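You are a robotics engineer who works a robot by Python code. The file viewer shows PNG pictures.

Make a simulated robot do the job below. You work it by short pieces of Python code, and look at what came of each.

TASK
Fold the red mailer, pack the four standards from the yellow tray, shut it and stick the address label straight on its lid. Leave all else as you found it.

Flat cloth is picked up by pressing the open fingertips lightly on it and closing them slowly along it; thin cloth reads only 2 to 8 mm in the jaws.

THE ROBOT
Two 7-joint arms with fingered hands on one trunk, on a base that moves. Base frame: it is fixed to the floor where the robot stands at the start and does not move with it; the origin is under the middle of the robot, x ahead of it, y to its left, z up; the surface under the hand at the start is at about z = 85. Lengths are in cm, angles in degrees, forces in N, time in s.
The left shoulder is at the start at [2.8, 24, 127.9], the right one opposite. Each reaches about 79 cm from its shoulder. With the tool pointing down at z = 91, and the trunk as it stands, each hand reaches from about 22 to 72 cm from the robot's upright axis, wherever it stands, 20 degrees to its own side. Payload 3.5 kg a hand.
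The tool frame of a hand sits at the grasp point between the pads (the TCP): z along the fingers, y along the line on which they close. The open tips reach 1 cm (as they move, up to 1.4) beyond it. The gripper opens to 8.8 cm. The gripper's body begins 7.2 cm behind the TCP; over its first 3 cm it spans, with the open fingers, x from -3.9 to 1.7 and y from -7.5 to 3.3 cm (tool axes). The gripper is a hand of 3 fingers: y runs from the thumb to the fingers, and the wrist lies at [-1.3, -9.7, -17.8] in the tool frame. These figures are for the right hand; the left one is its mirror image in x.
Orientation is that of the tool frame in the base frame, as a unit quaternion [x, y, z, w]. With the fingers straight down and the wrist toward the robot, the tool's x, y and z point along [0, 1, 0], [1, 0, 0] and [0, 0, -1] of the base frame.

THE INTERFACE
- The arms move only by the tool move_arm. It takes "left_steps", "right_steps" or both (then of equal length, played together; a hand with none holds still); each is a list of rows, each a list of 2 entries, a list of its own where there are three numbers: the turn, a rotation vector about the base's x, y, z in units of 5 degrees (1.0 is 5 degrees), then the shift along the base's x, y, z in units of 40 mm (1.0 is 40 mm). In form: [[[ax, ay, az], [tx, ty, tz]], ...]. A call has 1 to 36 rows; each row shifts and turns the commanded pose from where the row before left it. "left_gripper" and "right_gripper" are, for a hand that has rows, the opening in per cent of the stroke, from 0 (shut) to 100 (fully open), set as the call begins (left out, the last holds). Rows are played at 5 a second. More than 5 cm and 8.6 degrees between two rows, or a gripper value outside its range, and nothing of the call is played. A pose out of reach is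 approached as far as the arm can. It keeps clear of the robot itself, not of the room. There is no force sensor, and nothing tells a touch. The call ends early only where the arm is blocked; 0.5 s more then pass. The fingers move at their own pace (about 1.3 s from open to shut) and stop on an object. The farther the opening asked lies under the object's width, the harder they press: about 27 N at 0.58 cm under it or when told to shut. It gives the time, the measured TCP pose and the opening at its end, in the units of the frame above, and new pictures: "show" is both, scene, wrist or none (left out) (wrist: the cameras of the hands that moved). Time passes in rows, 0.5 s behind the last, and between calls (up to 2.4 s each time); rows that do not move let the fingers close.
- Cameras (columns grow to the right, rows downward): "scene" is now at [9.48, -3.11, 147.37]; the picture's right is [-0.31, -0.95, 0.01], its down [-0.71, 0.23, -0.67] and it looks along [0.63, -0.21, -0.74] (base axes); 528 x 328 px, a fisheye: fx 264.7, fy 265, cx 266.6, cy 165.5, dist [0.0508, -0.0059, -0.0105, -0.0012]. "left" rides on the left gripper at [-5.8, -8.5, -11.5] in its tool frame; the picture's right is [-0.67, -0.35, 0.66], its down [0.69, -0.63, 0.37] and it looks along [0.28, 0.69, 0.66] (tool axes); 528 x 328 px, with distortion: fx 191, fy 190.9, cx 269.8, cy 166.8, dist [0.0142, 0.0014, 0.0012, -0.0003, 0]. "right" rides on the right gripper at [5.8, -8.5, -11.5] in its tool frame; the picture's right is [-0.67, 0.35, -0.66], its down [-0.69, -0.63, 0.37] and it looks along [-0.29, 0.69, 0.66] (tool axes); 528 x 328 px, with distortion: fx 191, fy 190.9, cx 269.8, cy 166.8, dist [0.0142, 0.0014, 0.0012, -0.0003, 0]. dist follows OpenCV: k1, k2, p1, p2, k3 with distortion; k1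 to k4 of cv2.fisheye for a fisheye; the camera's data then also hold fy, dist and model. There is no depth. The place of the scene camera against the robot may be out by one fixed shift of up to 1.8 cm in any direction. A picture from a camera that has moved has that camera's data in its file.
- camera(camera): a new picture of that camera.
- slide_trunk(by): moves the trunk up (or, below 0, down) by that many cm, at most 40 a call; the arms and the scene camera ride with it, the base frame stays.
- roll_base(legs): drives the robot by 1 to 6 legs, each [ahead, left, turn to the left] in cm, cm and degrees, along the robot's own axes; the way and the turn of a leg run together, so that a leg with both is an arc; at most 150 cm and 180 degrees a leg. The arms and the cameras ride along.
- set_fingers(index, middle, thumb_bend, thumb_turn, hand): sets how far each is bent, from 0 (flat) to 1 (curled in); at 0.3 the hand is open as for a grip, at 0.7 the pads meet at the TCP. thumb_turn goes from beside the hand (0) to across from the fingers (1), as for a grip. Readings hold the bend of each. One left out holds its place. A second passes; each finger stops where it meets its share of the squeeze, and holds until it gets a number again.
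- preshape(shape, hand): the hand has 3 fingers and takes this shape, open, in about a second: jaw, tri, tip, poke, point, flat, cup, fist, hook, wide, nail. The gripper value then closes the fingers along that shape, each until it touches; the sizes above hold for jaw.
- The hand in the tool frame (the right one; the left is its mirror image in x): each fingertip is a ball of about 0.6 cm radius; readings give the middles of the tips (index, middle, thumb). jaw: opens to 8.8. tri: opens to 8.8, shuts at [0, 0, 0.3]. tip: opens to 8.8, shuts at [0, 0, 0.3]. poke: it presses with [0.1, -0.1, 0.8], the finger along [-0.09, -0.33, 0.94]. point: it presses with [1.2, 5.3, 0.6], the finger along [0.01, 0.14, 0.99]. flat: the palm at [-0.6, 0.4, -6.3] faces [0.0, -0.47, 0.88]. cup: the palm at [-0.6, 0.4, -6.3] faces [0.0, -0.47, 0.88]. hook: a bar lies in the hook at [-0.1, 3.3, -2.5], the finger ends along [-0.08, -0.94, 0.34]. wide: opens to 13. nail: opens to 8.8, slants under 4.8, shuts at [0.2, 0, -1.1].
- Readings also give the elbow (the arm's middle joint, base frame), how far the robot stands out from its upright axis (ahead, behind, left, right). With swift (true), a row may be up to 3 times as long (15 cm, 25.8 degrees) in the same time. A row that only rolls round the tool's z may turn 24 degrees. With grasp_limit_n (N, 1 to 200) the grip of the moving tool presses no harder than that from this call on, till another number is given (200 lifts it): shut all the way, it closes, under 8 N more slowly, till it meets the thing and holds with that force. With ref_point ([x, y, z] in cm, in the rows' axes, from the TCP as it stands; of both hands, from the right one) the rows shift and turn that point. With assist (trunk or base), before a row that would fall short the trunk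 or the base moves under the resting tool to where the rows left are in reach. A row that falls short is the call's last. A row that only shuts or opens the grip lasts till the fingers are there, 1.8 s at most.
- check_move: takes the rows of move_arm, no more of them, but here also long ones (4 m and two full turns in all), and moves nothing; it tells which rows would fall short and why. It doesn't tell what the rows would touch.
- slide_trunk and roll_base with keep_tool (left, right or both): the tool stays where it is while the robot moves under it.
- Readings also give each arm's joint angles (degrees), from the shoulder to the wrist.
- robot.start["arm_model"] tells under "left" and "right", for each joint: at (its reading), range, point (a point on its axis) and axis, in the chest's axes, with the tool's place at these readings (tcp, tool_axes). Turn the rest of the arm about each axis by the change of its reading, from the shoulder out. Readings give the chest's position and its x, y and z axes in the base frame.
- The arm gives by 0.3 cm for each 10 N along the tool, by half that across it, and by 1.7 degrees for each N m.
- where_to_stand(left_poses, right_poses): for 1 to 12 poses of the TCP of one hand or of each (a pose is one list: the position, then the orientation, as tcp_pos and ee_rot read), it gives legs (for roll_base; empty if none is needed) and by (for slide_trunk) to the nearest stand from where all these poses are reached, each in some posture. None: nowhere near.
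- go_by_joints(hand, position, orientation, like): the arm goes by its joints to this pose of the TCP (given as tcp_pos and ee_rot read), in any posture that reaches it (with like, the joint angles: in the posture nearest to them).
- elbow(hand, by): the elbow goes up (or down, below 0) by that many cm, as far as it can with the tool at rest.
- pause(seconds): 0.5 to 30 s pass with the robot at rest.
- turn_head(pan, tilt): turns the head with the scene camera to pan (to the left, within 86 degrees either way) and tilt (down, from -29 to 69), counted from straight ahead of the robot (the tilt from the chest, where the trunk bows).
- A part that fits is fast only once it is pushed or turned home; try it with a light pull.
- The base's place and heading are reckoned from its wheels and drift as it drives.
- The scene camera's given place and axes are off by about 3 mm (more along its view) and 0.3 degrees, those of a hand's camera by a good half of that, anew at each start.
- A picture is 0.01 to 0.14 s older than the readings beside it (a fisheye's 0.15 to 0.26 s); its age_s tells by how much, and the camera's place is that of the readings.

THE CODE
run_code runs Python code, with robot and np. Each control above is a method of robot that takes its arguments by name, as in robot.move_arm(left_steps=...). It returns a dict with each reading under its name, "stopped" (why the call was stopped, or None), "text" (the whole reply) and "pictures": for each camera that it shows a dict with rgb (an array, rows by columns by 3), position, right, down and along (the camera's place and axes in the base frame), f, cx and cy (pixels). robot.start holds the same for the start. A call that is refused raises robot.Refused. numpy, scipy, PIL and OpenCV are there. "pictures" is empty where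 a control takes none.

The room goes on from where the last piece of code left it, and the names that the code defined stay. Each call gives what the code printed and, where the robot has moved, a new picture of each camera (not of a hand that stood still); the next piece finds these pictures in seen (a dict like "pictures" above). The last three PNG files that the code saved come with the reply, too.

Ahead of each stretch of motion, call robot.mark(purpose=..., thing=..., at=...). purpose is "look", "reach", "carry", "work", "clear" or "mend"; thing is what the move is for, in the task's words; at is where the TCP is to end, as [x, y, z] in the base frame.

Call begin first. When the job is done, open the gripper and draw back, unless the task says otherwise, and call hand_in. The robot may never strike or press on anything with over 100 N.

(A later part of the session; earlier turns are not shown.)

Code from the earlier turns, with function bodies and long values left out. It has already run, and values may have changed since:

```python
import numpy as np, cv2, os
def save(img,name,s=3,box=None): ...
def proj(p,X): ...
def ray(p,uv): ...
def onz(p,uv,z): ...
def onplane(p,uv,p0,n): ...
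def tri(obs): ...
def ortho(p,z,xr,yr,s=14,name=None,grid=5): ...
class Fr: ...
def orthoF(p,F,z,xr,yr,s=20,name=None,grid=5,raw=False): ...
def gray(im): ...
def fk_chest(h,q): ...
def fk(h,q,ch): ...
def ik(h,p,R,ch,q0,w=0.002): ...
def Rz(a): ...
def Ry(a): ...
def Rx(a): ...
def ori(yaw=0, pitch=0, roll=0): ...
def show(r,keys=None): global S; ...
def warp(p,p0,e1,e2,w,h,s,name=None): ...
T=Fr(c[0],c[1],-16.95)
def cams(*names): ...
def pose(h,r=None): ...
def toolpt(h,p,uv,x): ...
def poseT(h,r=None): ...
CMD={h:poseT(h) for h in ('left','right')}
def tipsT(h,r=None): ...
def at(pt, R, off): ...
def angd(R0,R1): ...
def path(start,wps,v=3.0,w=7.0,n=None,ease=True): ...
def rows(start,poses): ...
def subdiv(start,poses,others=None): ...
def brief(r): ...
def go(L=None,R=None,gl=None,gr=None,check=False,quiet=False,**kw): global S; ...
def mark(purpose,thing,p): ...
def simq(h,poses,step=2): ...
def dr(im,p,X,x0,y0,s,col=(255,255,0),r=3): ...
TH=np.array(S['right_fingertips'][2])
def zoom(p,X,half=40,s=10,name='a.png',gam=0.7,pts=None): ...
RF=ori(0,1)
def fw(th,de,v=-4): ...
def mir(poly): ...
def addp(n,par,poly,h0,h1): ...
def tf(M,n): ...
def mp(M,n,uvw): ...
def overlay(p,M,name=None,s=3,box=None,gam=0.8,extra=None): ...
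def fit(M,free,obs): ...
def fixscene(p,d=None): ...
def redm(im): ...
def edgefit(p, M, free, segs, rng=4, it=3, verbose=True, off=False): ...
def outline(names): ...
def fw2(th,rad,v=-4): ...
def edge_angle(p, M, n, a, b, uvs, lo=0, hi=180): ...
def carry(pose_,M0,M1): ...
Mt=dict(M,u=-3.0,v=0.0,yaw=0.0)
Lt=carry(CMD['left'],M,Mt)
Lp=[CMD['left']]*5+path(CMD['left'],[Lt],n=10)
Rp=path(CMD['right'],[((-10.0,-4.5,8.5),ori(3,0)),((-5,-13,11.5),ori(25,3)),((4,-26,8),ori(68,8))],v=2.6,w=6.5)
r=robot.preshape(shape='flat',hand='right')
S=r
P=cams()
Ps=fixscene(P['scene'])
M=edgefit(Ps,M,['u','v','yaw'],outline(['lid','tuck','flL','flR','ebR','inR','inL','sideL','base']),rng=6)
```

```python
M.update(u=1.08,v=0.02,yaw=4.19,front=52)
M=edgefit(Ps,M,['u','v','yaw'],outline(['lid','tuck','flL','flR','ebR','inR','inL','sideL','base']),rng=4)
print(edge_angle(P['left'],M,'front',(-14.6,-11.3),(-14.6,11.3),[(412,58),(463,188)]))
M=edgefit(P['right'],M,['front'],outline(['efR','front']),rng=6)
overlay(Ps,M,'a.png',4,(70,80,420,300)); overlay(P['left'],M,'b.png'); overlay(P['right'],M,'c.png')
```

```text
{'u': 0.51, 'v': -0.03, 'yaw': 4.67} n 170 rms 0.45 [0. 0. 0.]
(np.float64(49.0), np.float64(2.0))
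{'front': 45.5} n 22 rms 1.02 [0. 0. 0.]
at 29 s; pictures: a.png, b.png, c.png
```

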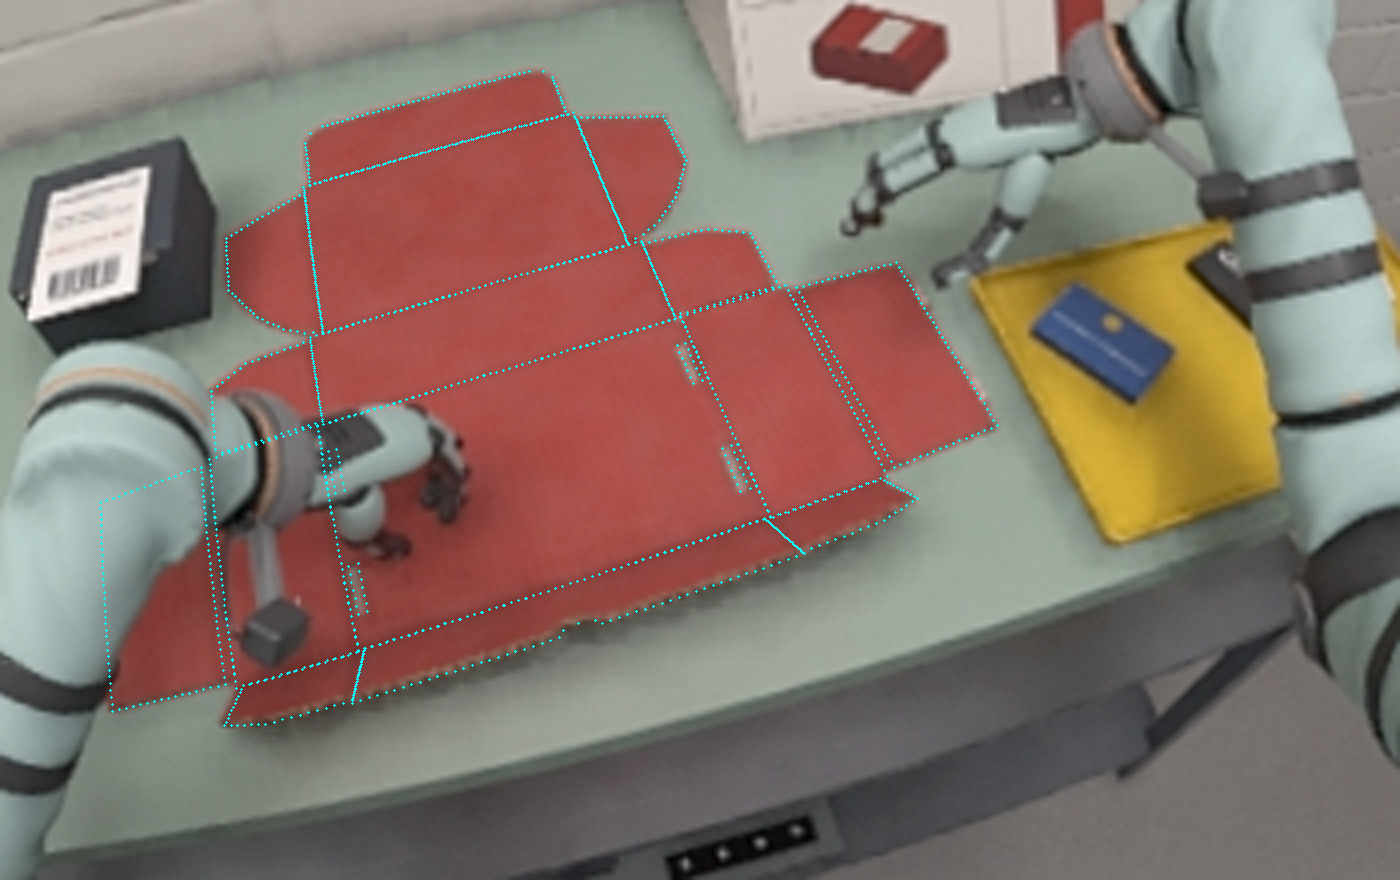

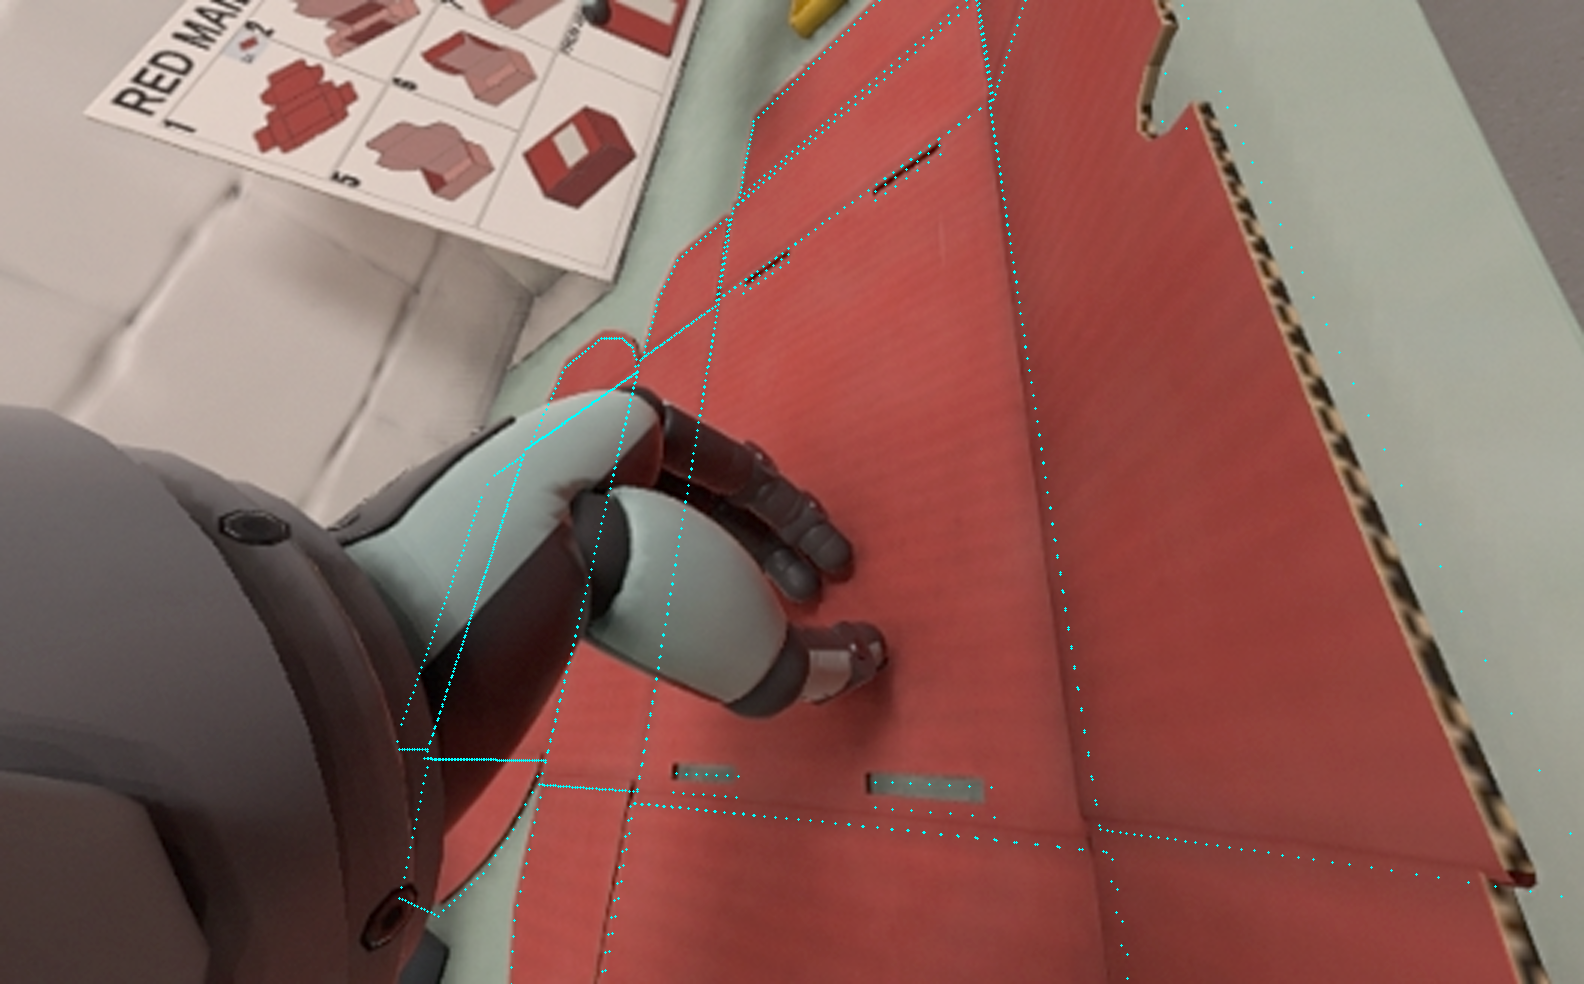

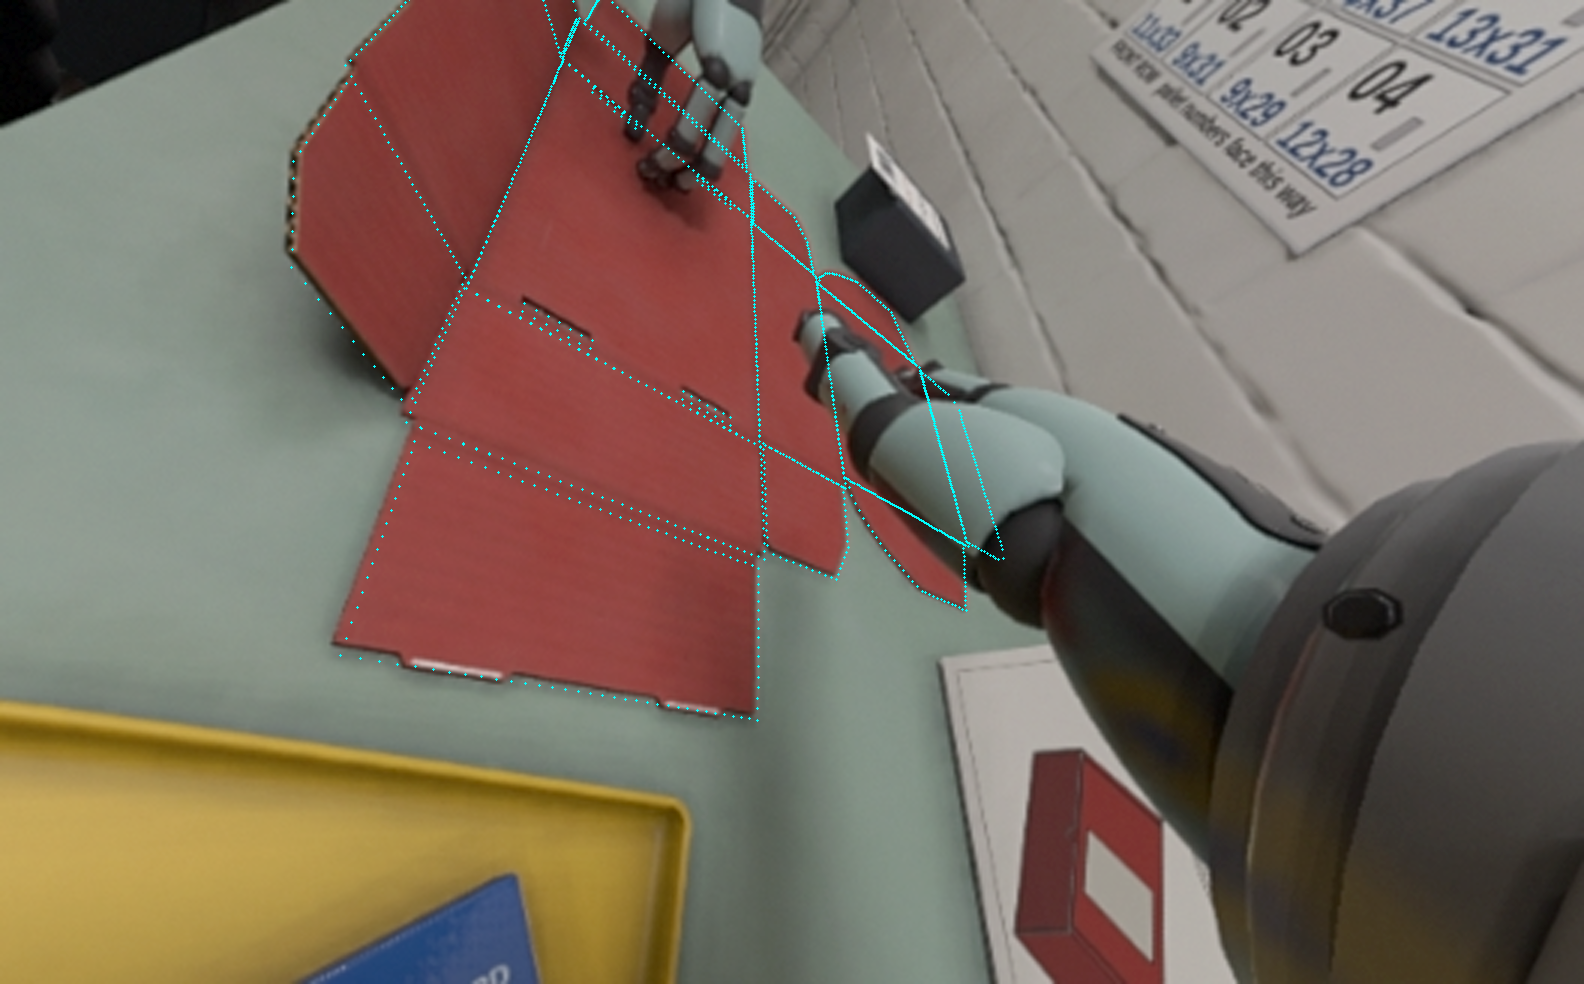

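```python
M['front']=48
def bx(M,p,R=None):
    q=Rz(M['yaw'])@np.array(p,float)+np.array([M['u'],M['v'],0])
    return q if R is None else (q,Rz(M['yaw'])@R)
def onwall(th,r,v=4):
    a=np.radians(th); return np.array([-7.5-r*np.cos(a)+0.8*np.sin(a)+0.25,v,0.15+r*np.sin(a)+0.8*np.cos(a)+0.25])
HS=ori(-86.5)
Mt=dict(M,u=-3.5,v=0.4,yaw=0.0)
c0=bx(M,onwall(48,4.8),HS)
Lp=path(CMD['left'],[bx(M,(-4,6,3.0),ori(-66)),bx(M,(-8.2,4.3,5.0),ori(-84)),c0],v=2.0,w=6)
Lp+=path(c0,[bx(Mt,onwall(45,4.8),HS)],n=6)
Lp+=[bx(Mt,onwall(th,4.8),HS) for th in (41,35,28,21,15,12)]
go(Lp,None,check=True); simq('left',Lp,4)
mark('work','red mailer front wall',Lp[-1][0])
go(Lp,None,gl=80)
P=cams(); Ps=fixscene(P['scene'])
overlay(Ps,dict(Mt,front=12),'a.png',4,(70,80,420,300)); save(P['right']['rgb'],'c.png',3)
```

```text
left 19 rows; max step 1.8 cm 6.3 deg
every row is in reach
left fingertips at the last pose, as now bent (base frame): [[38.8, -24.8, 87.1], [40.1, -25.2, 87.1], [40.1, -22.1, 87.2]]
3 [  36.   27.  -31.  117.   85. -101.   19.] err 0.00 elbow [-24.  35.  10.] wrist [-8. 14. 22.]
7 [  35.   27.  -34.  121.   90. -103.   15.] err 0.00 elbow [-24.  35.   9.] wrist [-10.  13.  22.]
11 [  32.   30.  -35.  126.   92. -104.   14.] err 0.00 elbow [-25.  36.   9.] wrist [-13.  14.  22.]
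15 [  29.   30.  -36.  128.   90. -103.   14.] err 0.00 elbow [-27.  36.   8.] wrist [-14.  14.  21.]
18 [  27.   29.  -37.  129.   87. -103.   12.] err 0.00 elbow [-28.  36.   8.] wrist [-15.  14.  20.]
t 33.1 stopped: None
left tcp [-15.36   4.46   2.41] err [-0.08  0.06  0.23] ang 0.3 gap 7.29 q [  26.   30.  -36.  129.   88. -103.   12.]
    tips [[-15.6, 0.32, 2.05], [-14.29, 0.35, 2.1], [-15.62, 8.66, 2.1]] bend [0.38, 0.38, 0.37, 0.99]
right tcp [  3.73 -26.03   8.12] err [-0.27 -0.03  0.12] ang 0.3 gap 0.0 q [  32.   28.   13.   96.  111. -126.   -6.]
    tips [[5.75, -18.5, 11.27], [7.85, -18.4, 11.03], [2.15, -20.84, 12.79]] bend [0.0, 0.0, 0.32, 0.0]
at 33 s; pictures: scene, right, left, a.png, c.png
```

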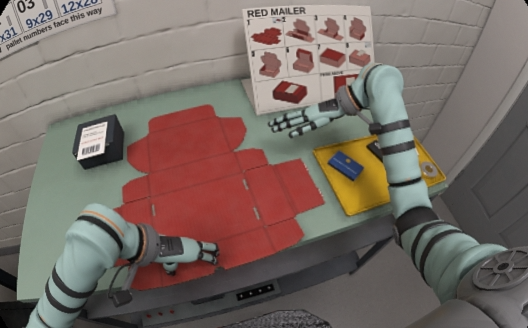

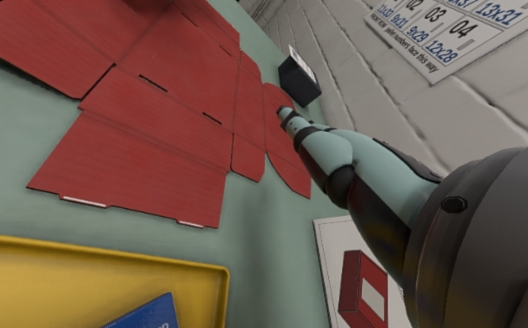

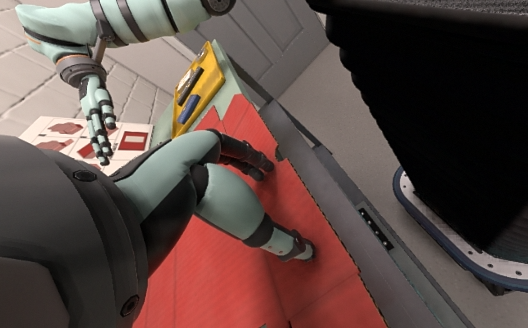

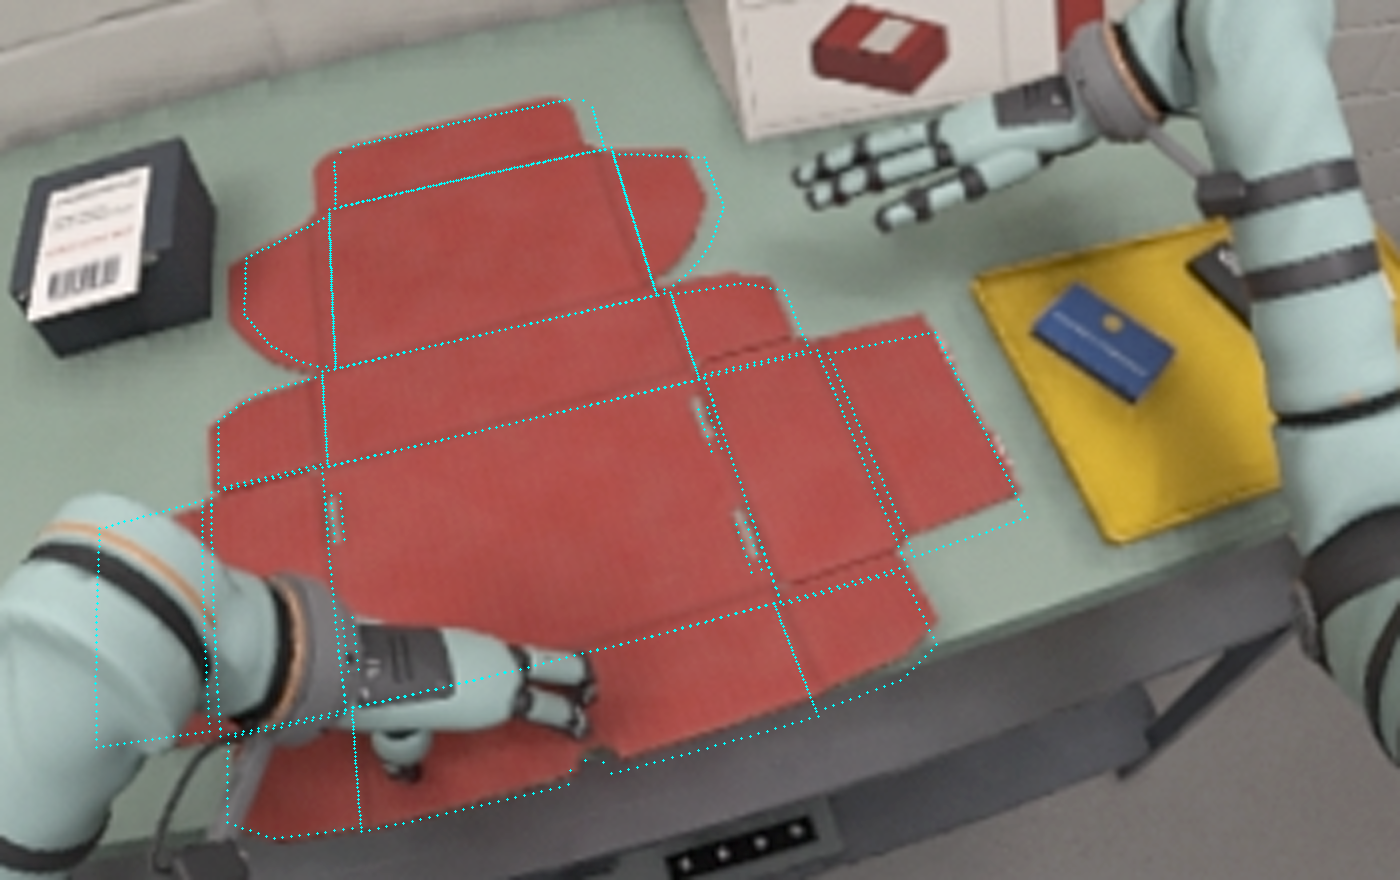

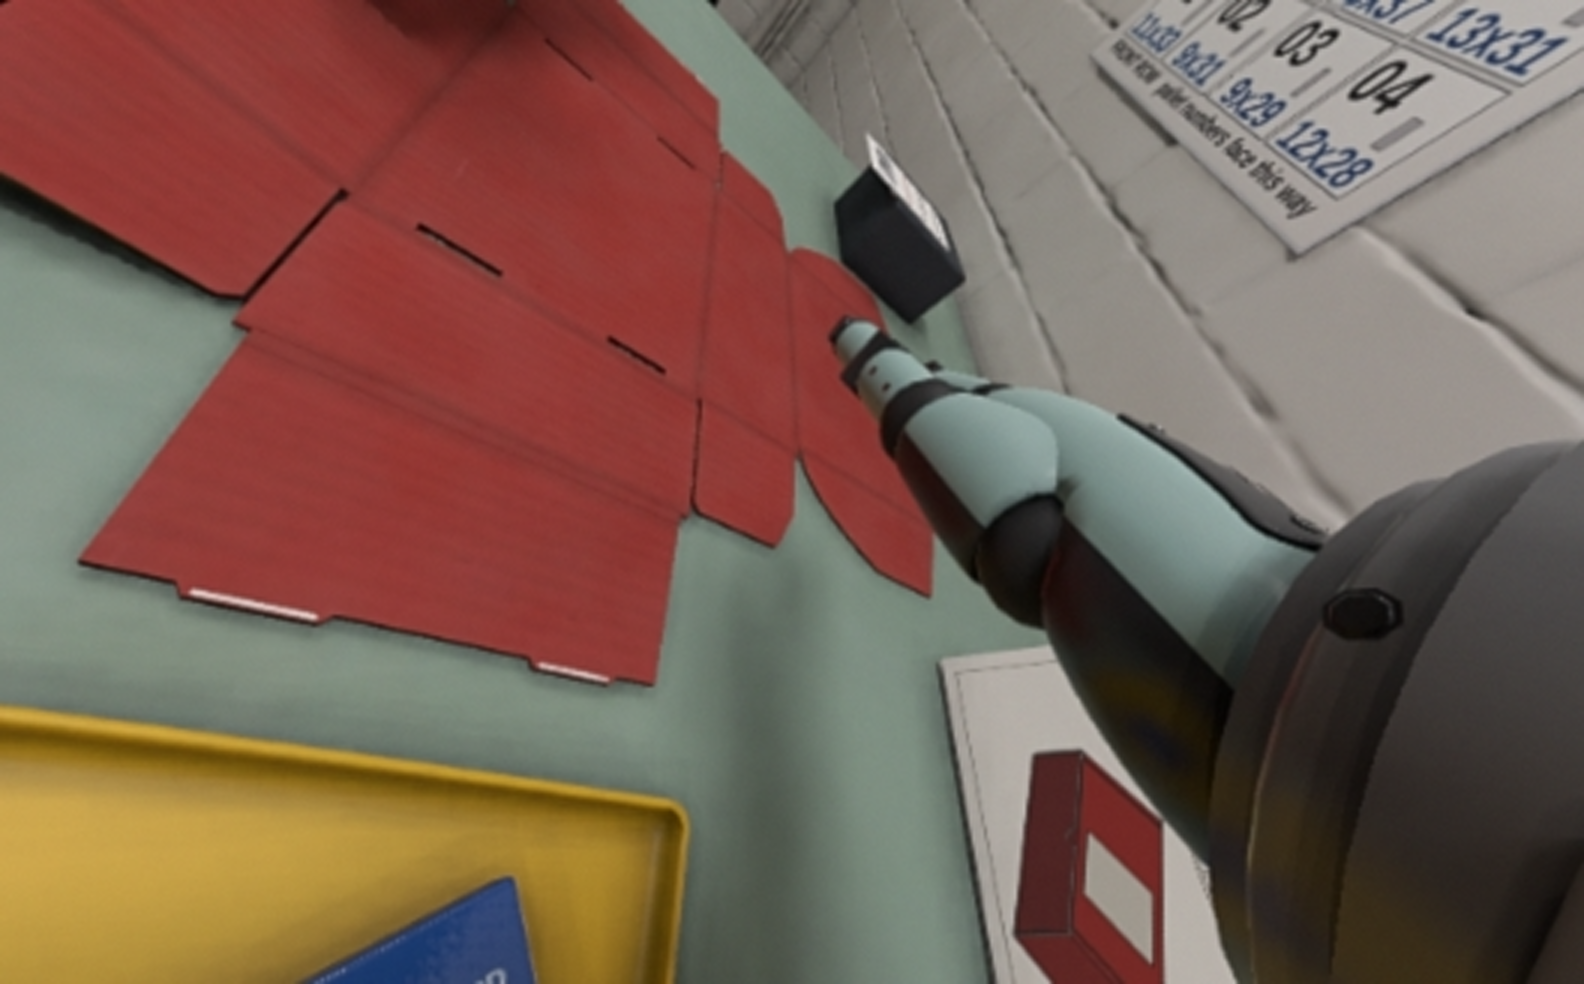

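```python
FLAT=outline(['lid','tuck','flL','flR','ebR','ebL','inR','inL','sideL','base'])
M.update(u=-2.8,v=0.4,yaw=2.3,front=14)
M=edgefit(Ps,M,['u','v','yaw'],FLAT,rng=5)
print(S['right_fingertips'])
MID=np.array(S['right_fingertips'][1])
HS=ori(-88)
Lp=path(CMD['left'],[bx(M,(-10.3,4,5.5),HS),bx(M,(-6,4,6.8),HS),bx(M,(2.5,4,3.5),HS),bx(M,(3.8,4,1.6),HS)],v=2.2)
Lp+=[bx(M,(3.8,4,w),HS) for w in (1.1,0.7,0.5)]
RP=ori(70,18)
Rp=path(CMD['right'],[at((-8,-17,12),ori(69,12),MID),at((-18,-11,8),RP,MID),at((-19.5,-9,3.0),RP,MID)],v=3.0)
Rp=[CMD['right']]*2+Rp
go(Lp,Rp,check=True); simq('right',Rp,3)
```

```text
{'u': -3.13, 'v': 0.36, 'yaw': 2.73} n 184 rms 0.74 [0. 0. 0.]
[[0.96, 8.11, -2.0], [-0.95, 8.94, -1.64], [3.41, 4.84, -4.01]]
left 16 rows; max step 2.5 cm 0.5 deg
right 16 rows; max step 3.5 cm 1.6 deg
every row is in reach
left fingertips at the last pose, as now bent (base frame): [[53.4, -31.8, 85.3], [54.8, -32.0, 85.4], [55.6, -23.7, 85.4]]
right fingertips at the last pose, as now bent (base frame): [[29.5, -34.6, 88.3], [31.5, -35.0, 88.1], [25.3, -36.1, 89.2]]
2 [  30.   29.   13.   99.  113. -126.   -5.] err 0.00 elbow [-26. -37.  10.] wrist [ -1. -38.  24.]
5 [  19.   30.   15.  114.  119. -125.   -0.] err 0.00 elbow [-31. -39.   8.] wrist [ -8. -38.  24.]
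8 [   4.   29.   19.  131.  123. -123.    2.] err 0.00 elbow [-39. -39.   6.] wrist [-16. -37.  24.]
11 [ -12.   13.   17.  143.  117. -123.   -7.] err 0.00 elbow [-49. -31.   4.] wrist [-24. -33.  19.]
14 [ -20.   -0.   13.  141.  108. -125.  -21.] err 0.00 elbow [-53. -24.   4.] wrist [-27. -31.  14.]
15 [ -22.   -4.   13.  139.  105. -125.  -26.] err 0.00 elbow [-53. -22.   4.] wrist [-27. -30.  13.]
at 33 s; pictures: scene
```

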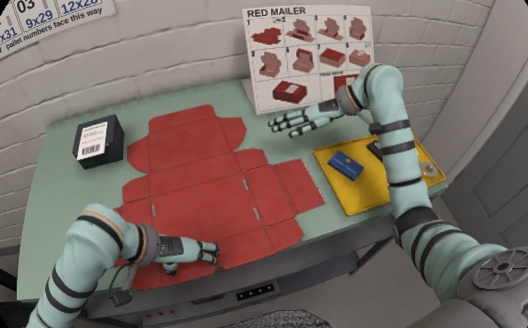

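```python
mark('reach','red mailer front wall',Rp[-1][0])
go(Lp,Rp)
P=cams(); Ps=fixscene(P['scene'])
M['front']=38
M=edgefit(Ps,M,['u','v','yaw'],FLAT,rng=4)
overlay(Ps,M,'a.png',4,(70,80,420,300)); overlay(P['left'],M,'b.png'); overlay(P['right'],M,'c.png')
```

```text
t 37.5 stopped: None
left tcp [0.34 4.43 1.4 ] err [-0.13 -0.11  0.9 ] ang 0.6 gap 7.21 q [ 41.  22. -28.  94.  93. -99. -10.]
    tips [[0.21, 0.28, 1.07], [1.51, 0.34, 1.12], [-0.01, 8.62, 1.06]] bend [0.38, 0.38, 0.37, 0.98]
right tcp [-23.38 -16.15  -1.15] err [-0.25  0.04  0.17] ang 0.4 gap 0.0 q [-24.  20.   2. 140.  97. -93. -30.]
    tips [[-21.84, -9.16, 3.26], [-19.74, -8.96, 3.16], [-25.41, -11.84, 4.18]] bend [0.0, 0.0, 0.32, 0.0]
{'u': -3.15, 'v': 0.39, 'yaw': 2.5} n 203 rms 0.81 [0. 0. 0.]
at 38 s; pictures: scene, right, left, a.png, b.png, c.png
```

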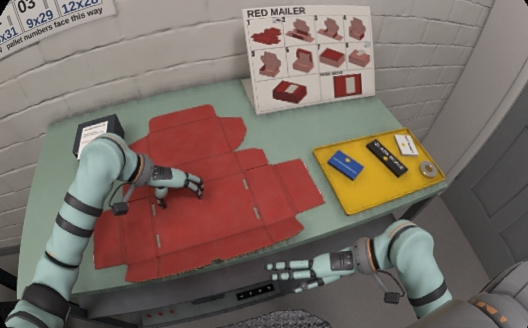

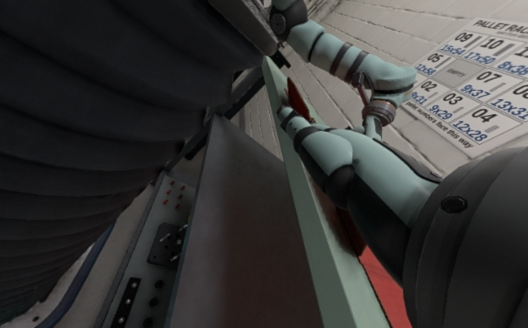

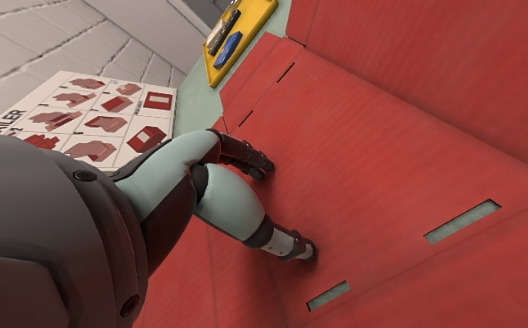

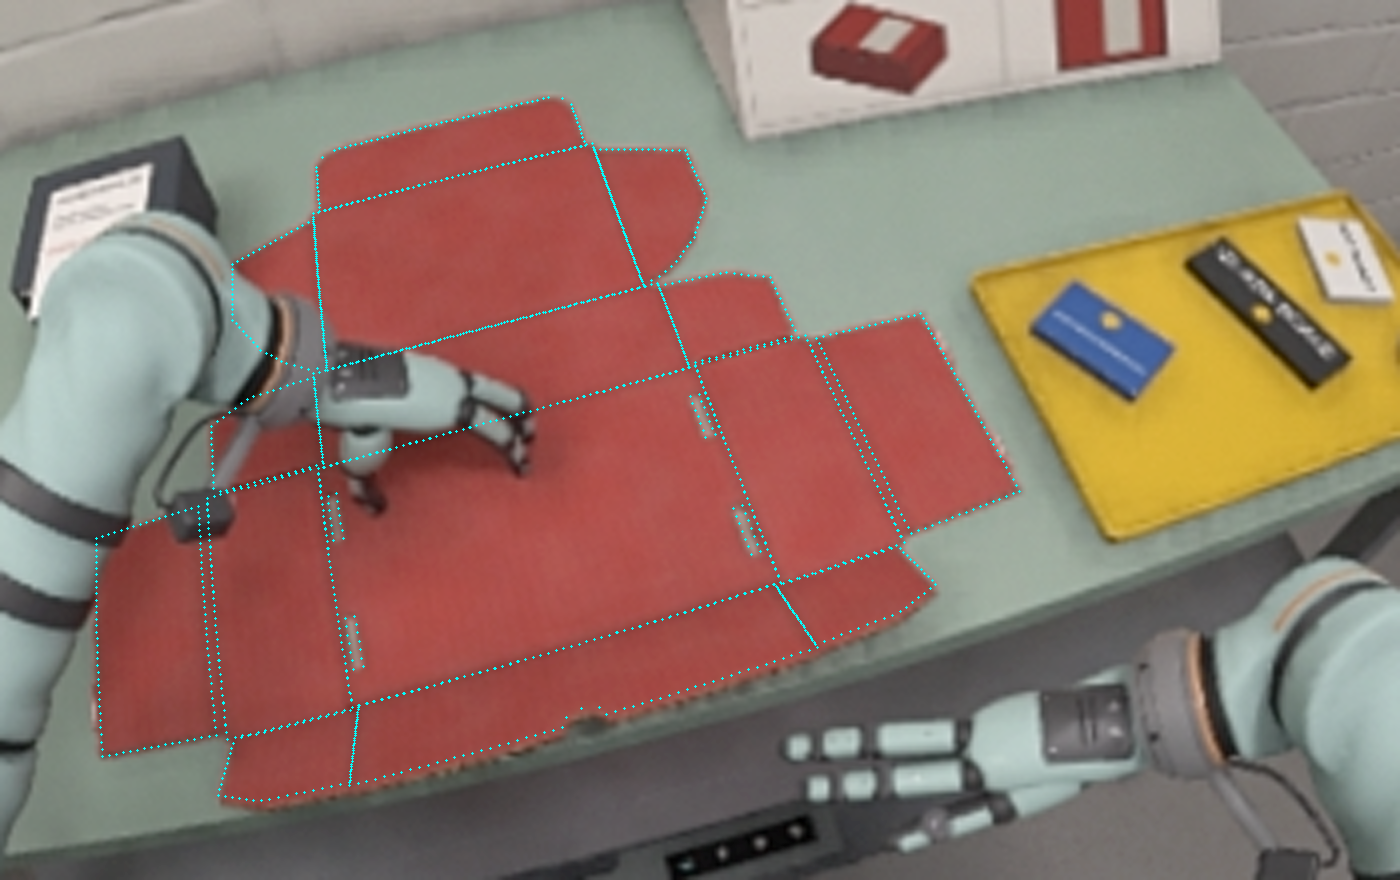

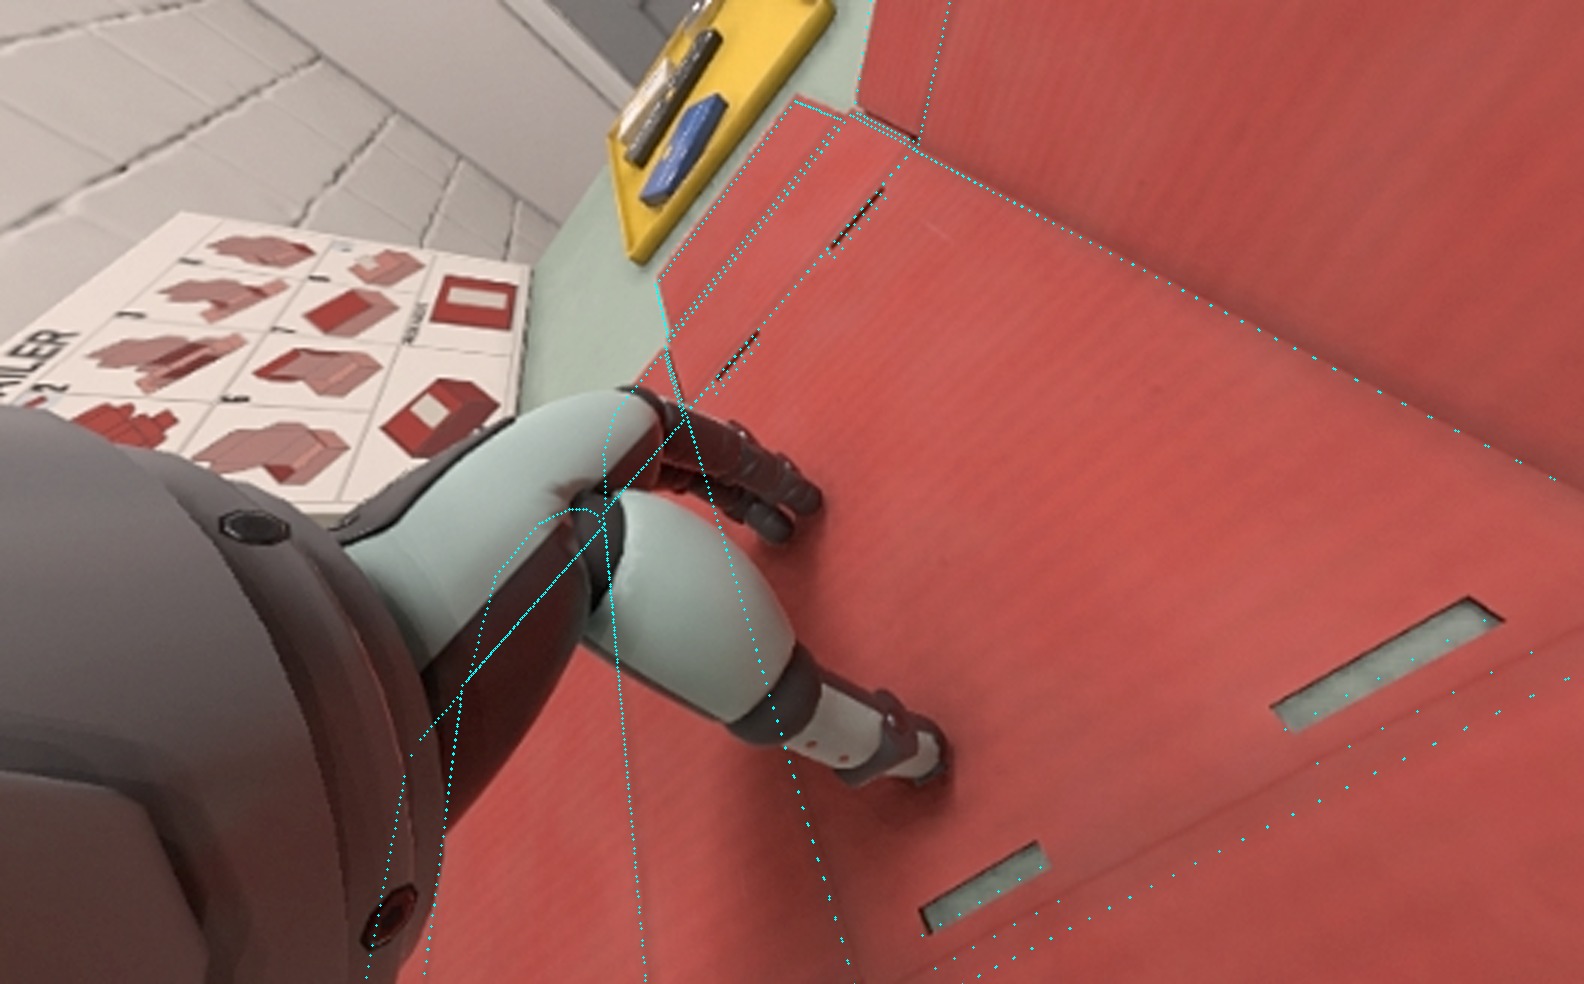

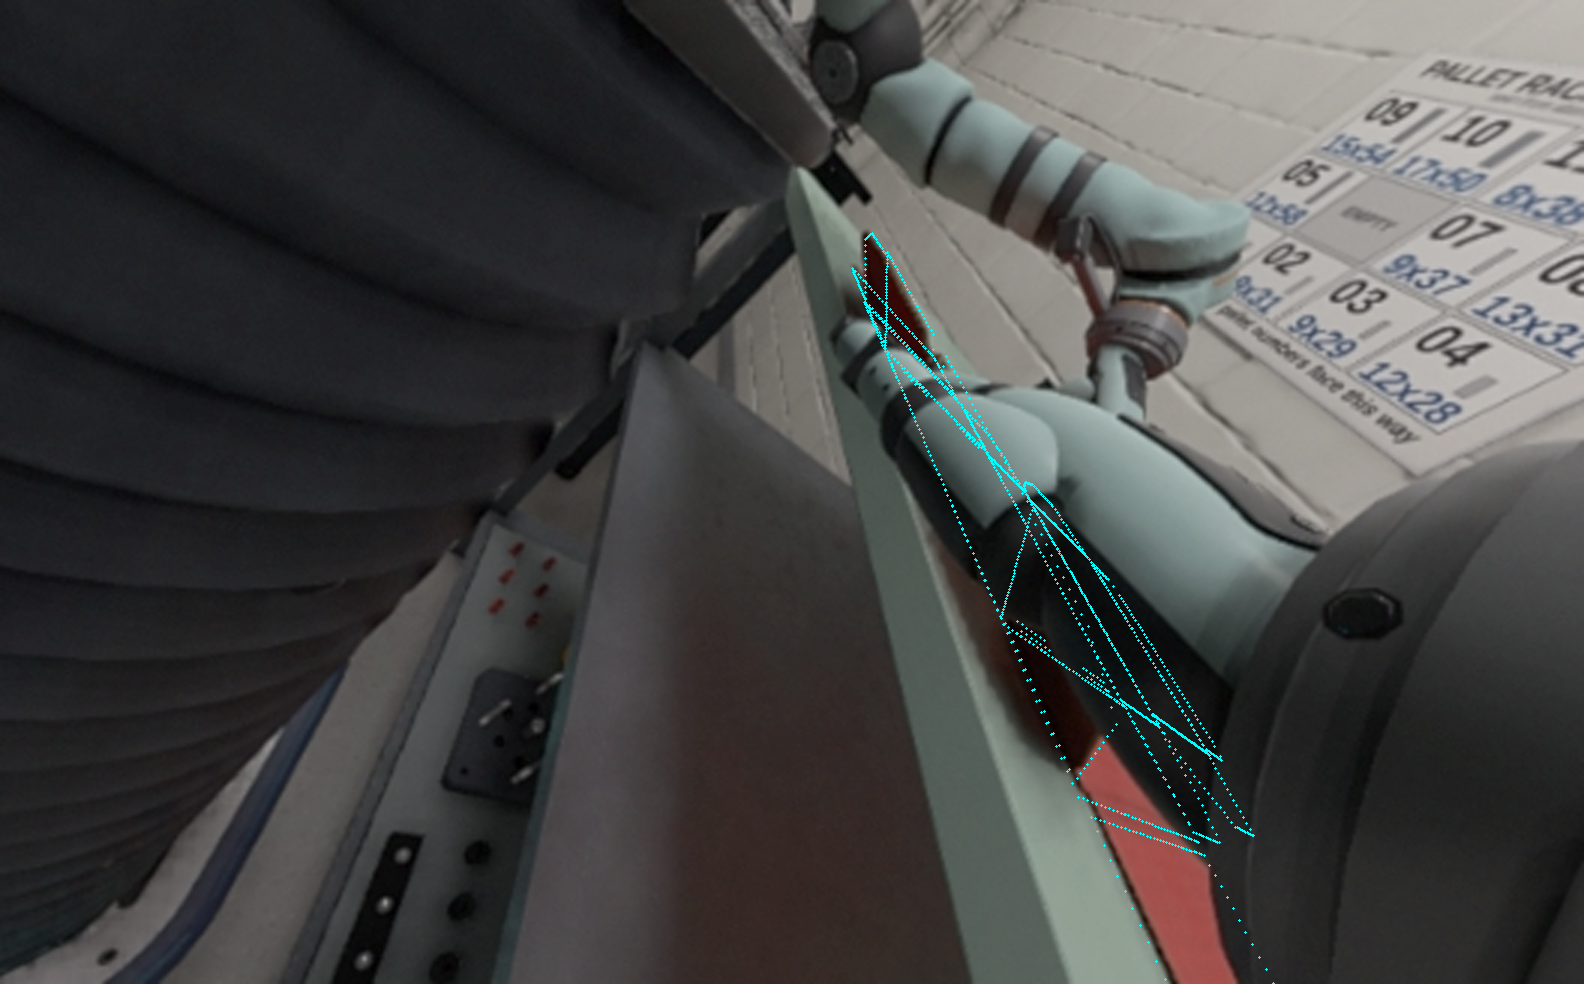

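```python
def frontpt(M,th,r,v,off=0.75): return mp(dict(M,front=th),'front',(-7.5-r,v,-off))
ths=[30,40,52,64,76,88,100,112,124,136,147,156,163,168]
Rp=path(CMD['right'],[at(frontpt(M,24,5.3,-9),RP,MID)],n=3,ease=False)
Rp+=[at(frontpt(M,th,5.3,-9),ori(70+np.interp(th,[30,170],[0,8]),np.interp(th,[60,170],[18,2])),MID) for th in ths]
Rp+=[Rp[-1]]*4
go(None,Rp,check=True)
mark('work','red mailer front wall',Rp[-1][0])
go(None,Rp)
P=cams(); Ps=fixscene(P['scene'])
overlay(Ps,dict(M,front=166),'a.png',4,(70,80,420,300)); overlay(P['left'],dict(M,front=166),'b.png')
```

```text
right 21 rows; max step 1.4 cm 1.9 deg
every row is in reach
right fingertips at the last pose, as now bent (base frame): [[43.2, -38.7, 87.4], [45.2, -38.9, 87.1], [39.4, -40.5, 89.3]]
t 42.2 stopped: None
left tcp [0.28 4.45 1.39] err [-0.19 -0.09  0.89] ang 0.7 gap 7.04 q [ 41.  22. -28.  94.  93. -99. -10.]
    tips [[0.17, 0.3, 1.06], [1.53, 0.34, 1.14], [-0.09, 8.65, 1.19]] bend [0.38, 0.37, 0.39, 0.98]
right tcp [ -8.22 -17.13   0.71] err [-0.2   0.05  0.77] ang 3.2 gap 0.0 q [  15.   33.   -8.  117.  102. -105.  -12.]
    tips [[-7.77, -9.17, 3.38], [-5.79, -8.2, 3.81], [-10.81, -12.09, 5.08]] bend [0.0, 0.0, 0.32, 0.0]
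at 42 s; pictures: scene, right, a.png, b.png
```

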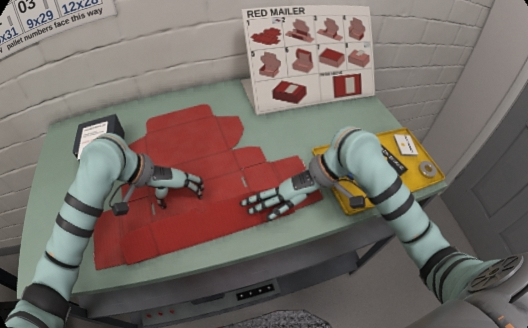

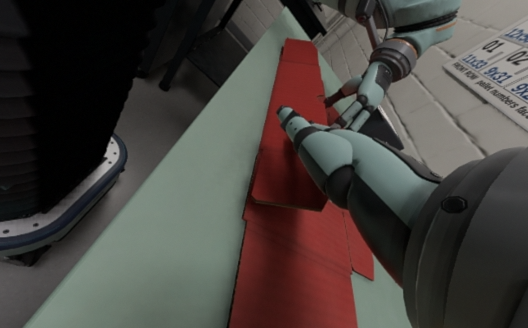

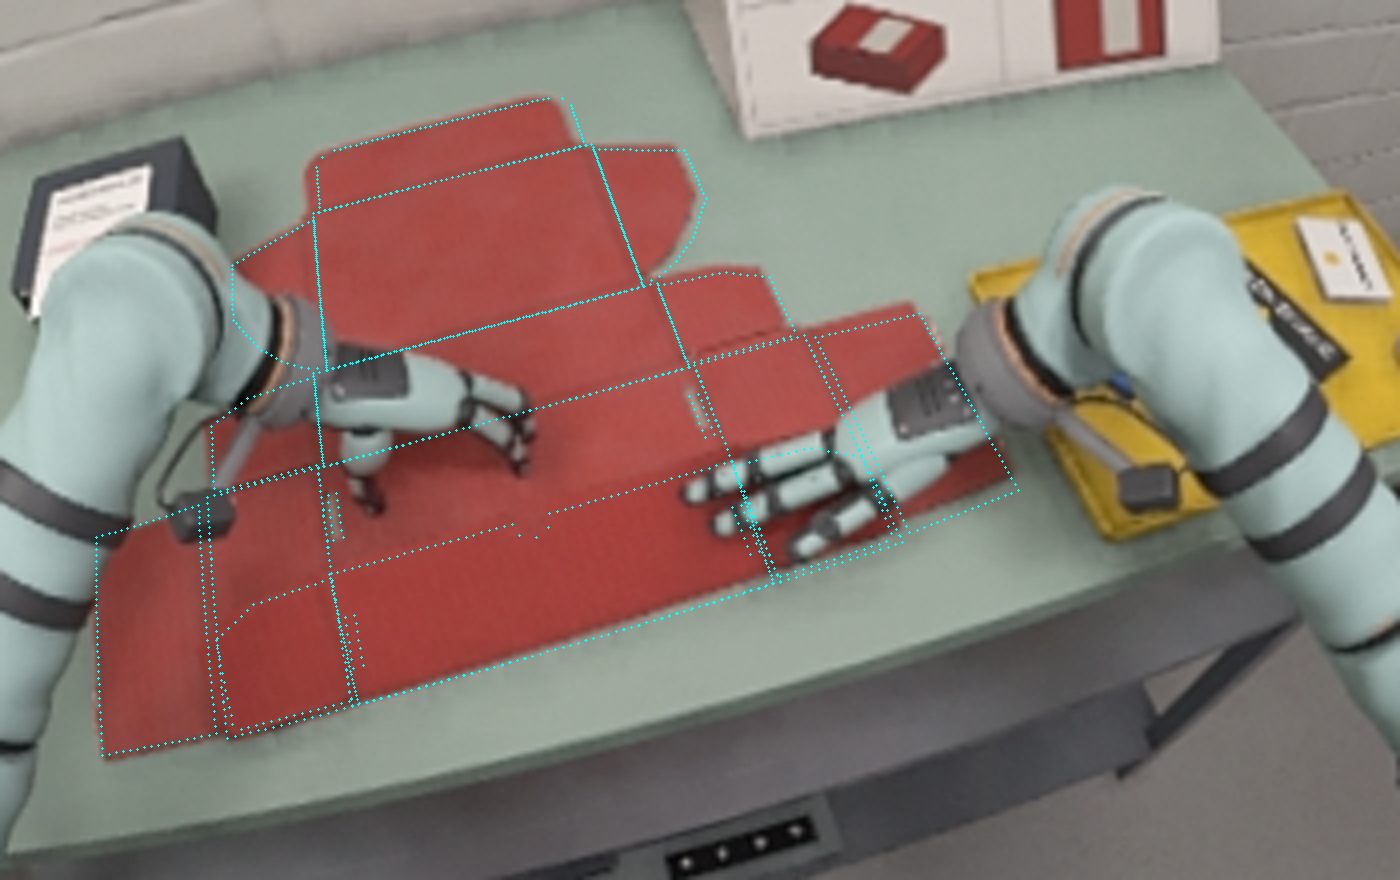

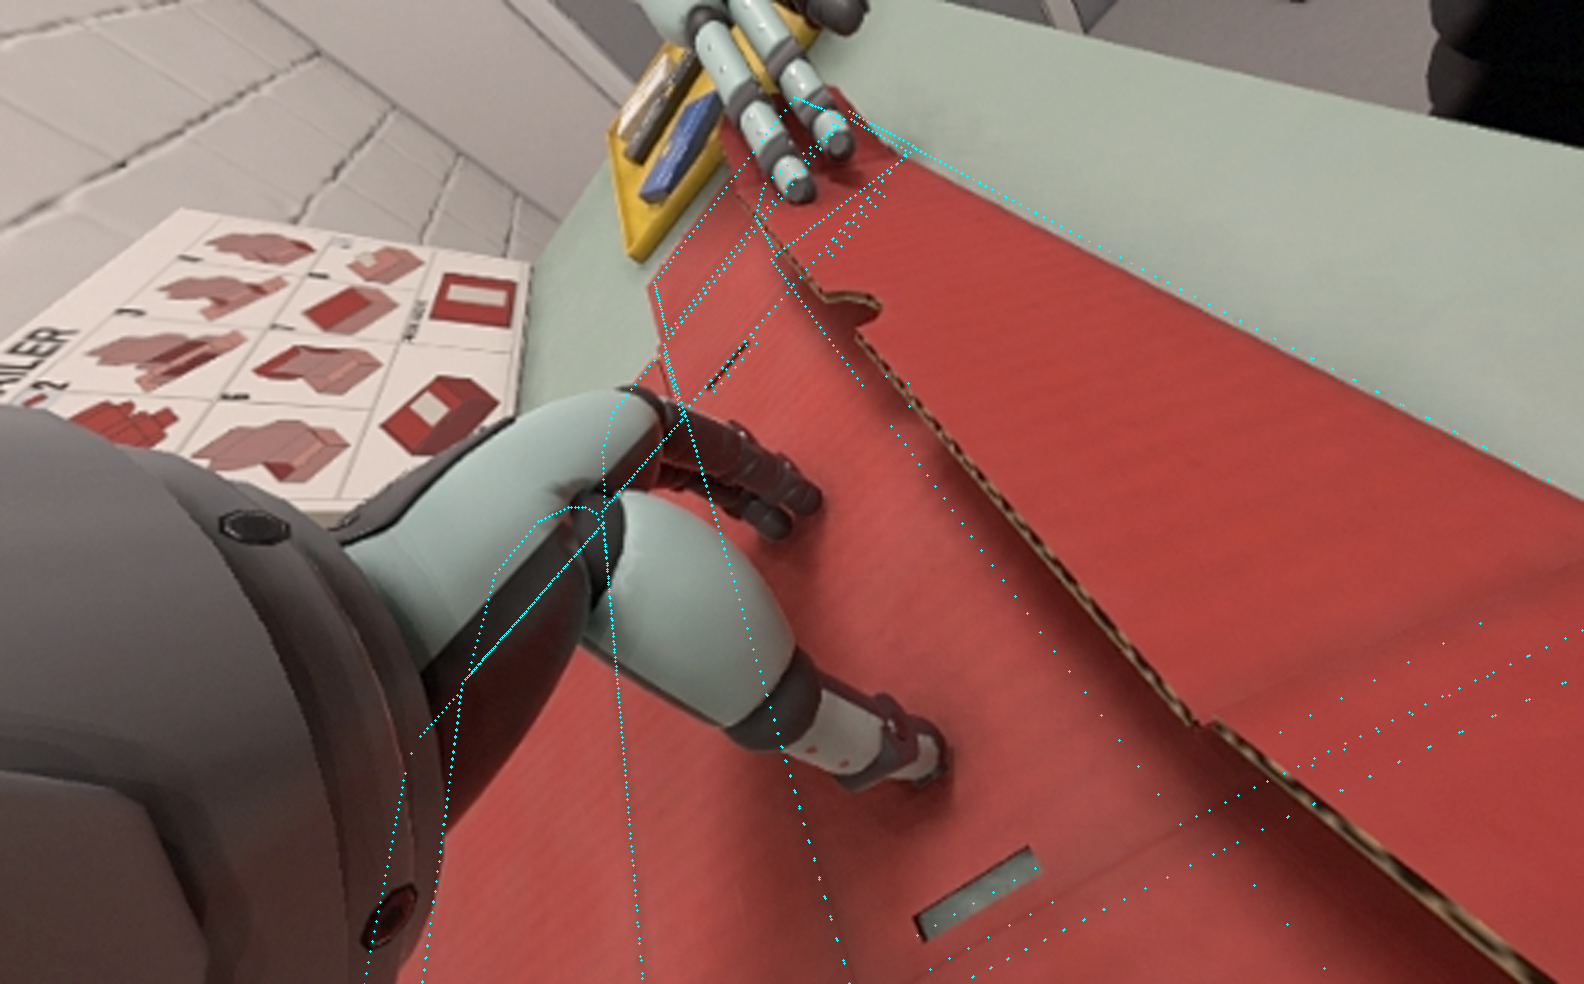

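```python
M=edgefit(Ps,M,['u','v','yaw'],FLAT,rng=4)
print(edge_angle(P['left'],M,'front',(-14.6,-11.3),(-14.6,11.3),[(300,128),(380,220)]))
Rp=[at(frontpt(M,th,5.3,-9),ori(70+np.interp(th,[30,170],[0,8]),np.interp(th,[60,170],[18,2])),MID) for th in (155,143,130,117,104,92,81,71,63,58)]
mark('clear','red mailer front wall',Rp[-1][0])
go(None,Rp)
P=cams(); Ps=fixscene(P['scene'])
overlay(Ps,dict(M,front=70),'a.png',4,(70,80,420,300)); overlay(P['left'],dict(M,front=70),'b.png'); overlay(P['right'],dict(M,front=70),'c.png')
```

```text
{'u': -2.81, 'v': 0.42, 'yaw': 3.98} n 235 rms 0.74 [0. 0. 0.]
(np.float64(140.0), np.float64(0.6))
t 45.4 stopped: None
left tcp [0.44 4.37 1.15] err [-0.03 -0.17  0.65] ang 0.6 gap 7.0 q [ 41.  22. -28.  94.  93. -99. -10.]
    tips [[0.3, 0.22, 0.82], [1.67, 0.37, 0.91], [0.09, 8.58, 0.95]] bend [0.38, 0.38, 0.39, 0.99]
right tcp [-16.63 -16.62  -0.09] err [-0.1  -0.02  0.04] ang 0.4 gap 0.0 q [-10.  25.   1. 132. 100. -95. -24.]
    tips [[-15.34, -9.58, 4.32], [-13.32, -9.31, 4.23], [-18.82, -12.37, 5.22]] bend [0.0, 0.0, 0.32, 0.0]
at 45 s; pictures: scene, right, a.png, b.png, c.png
```

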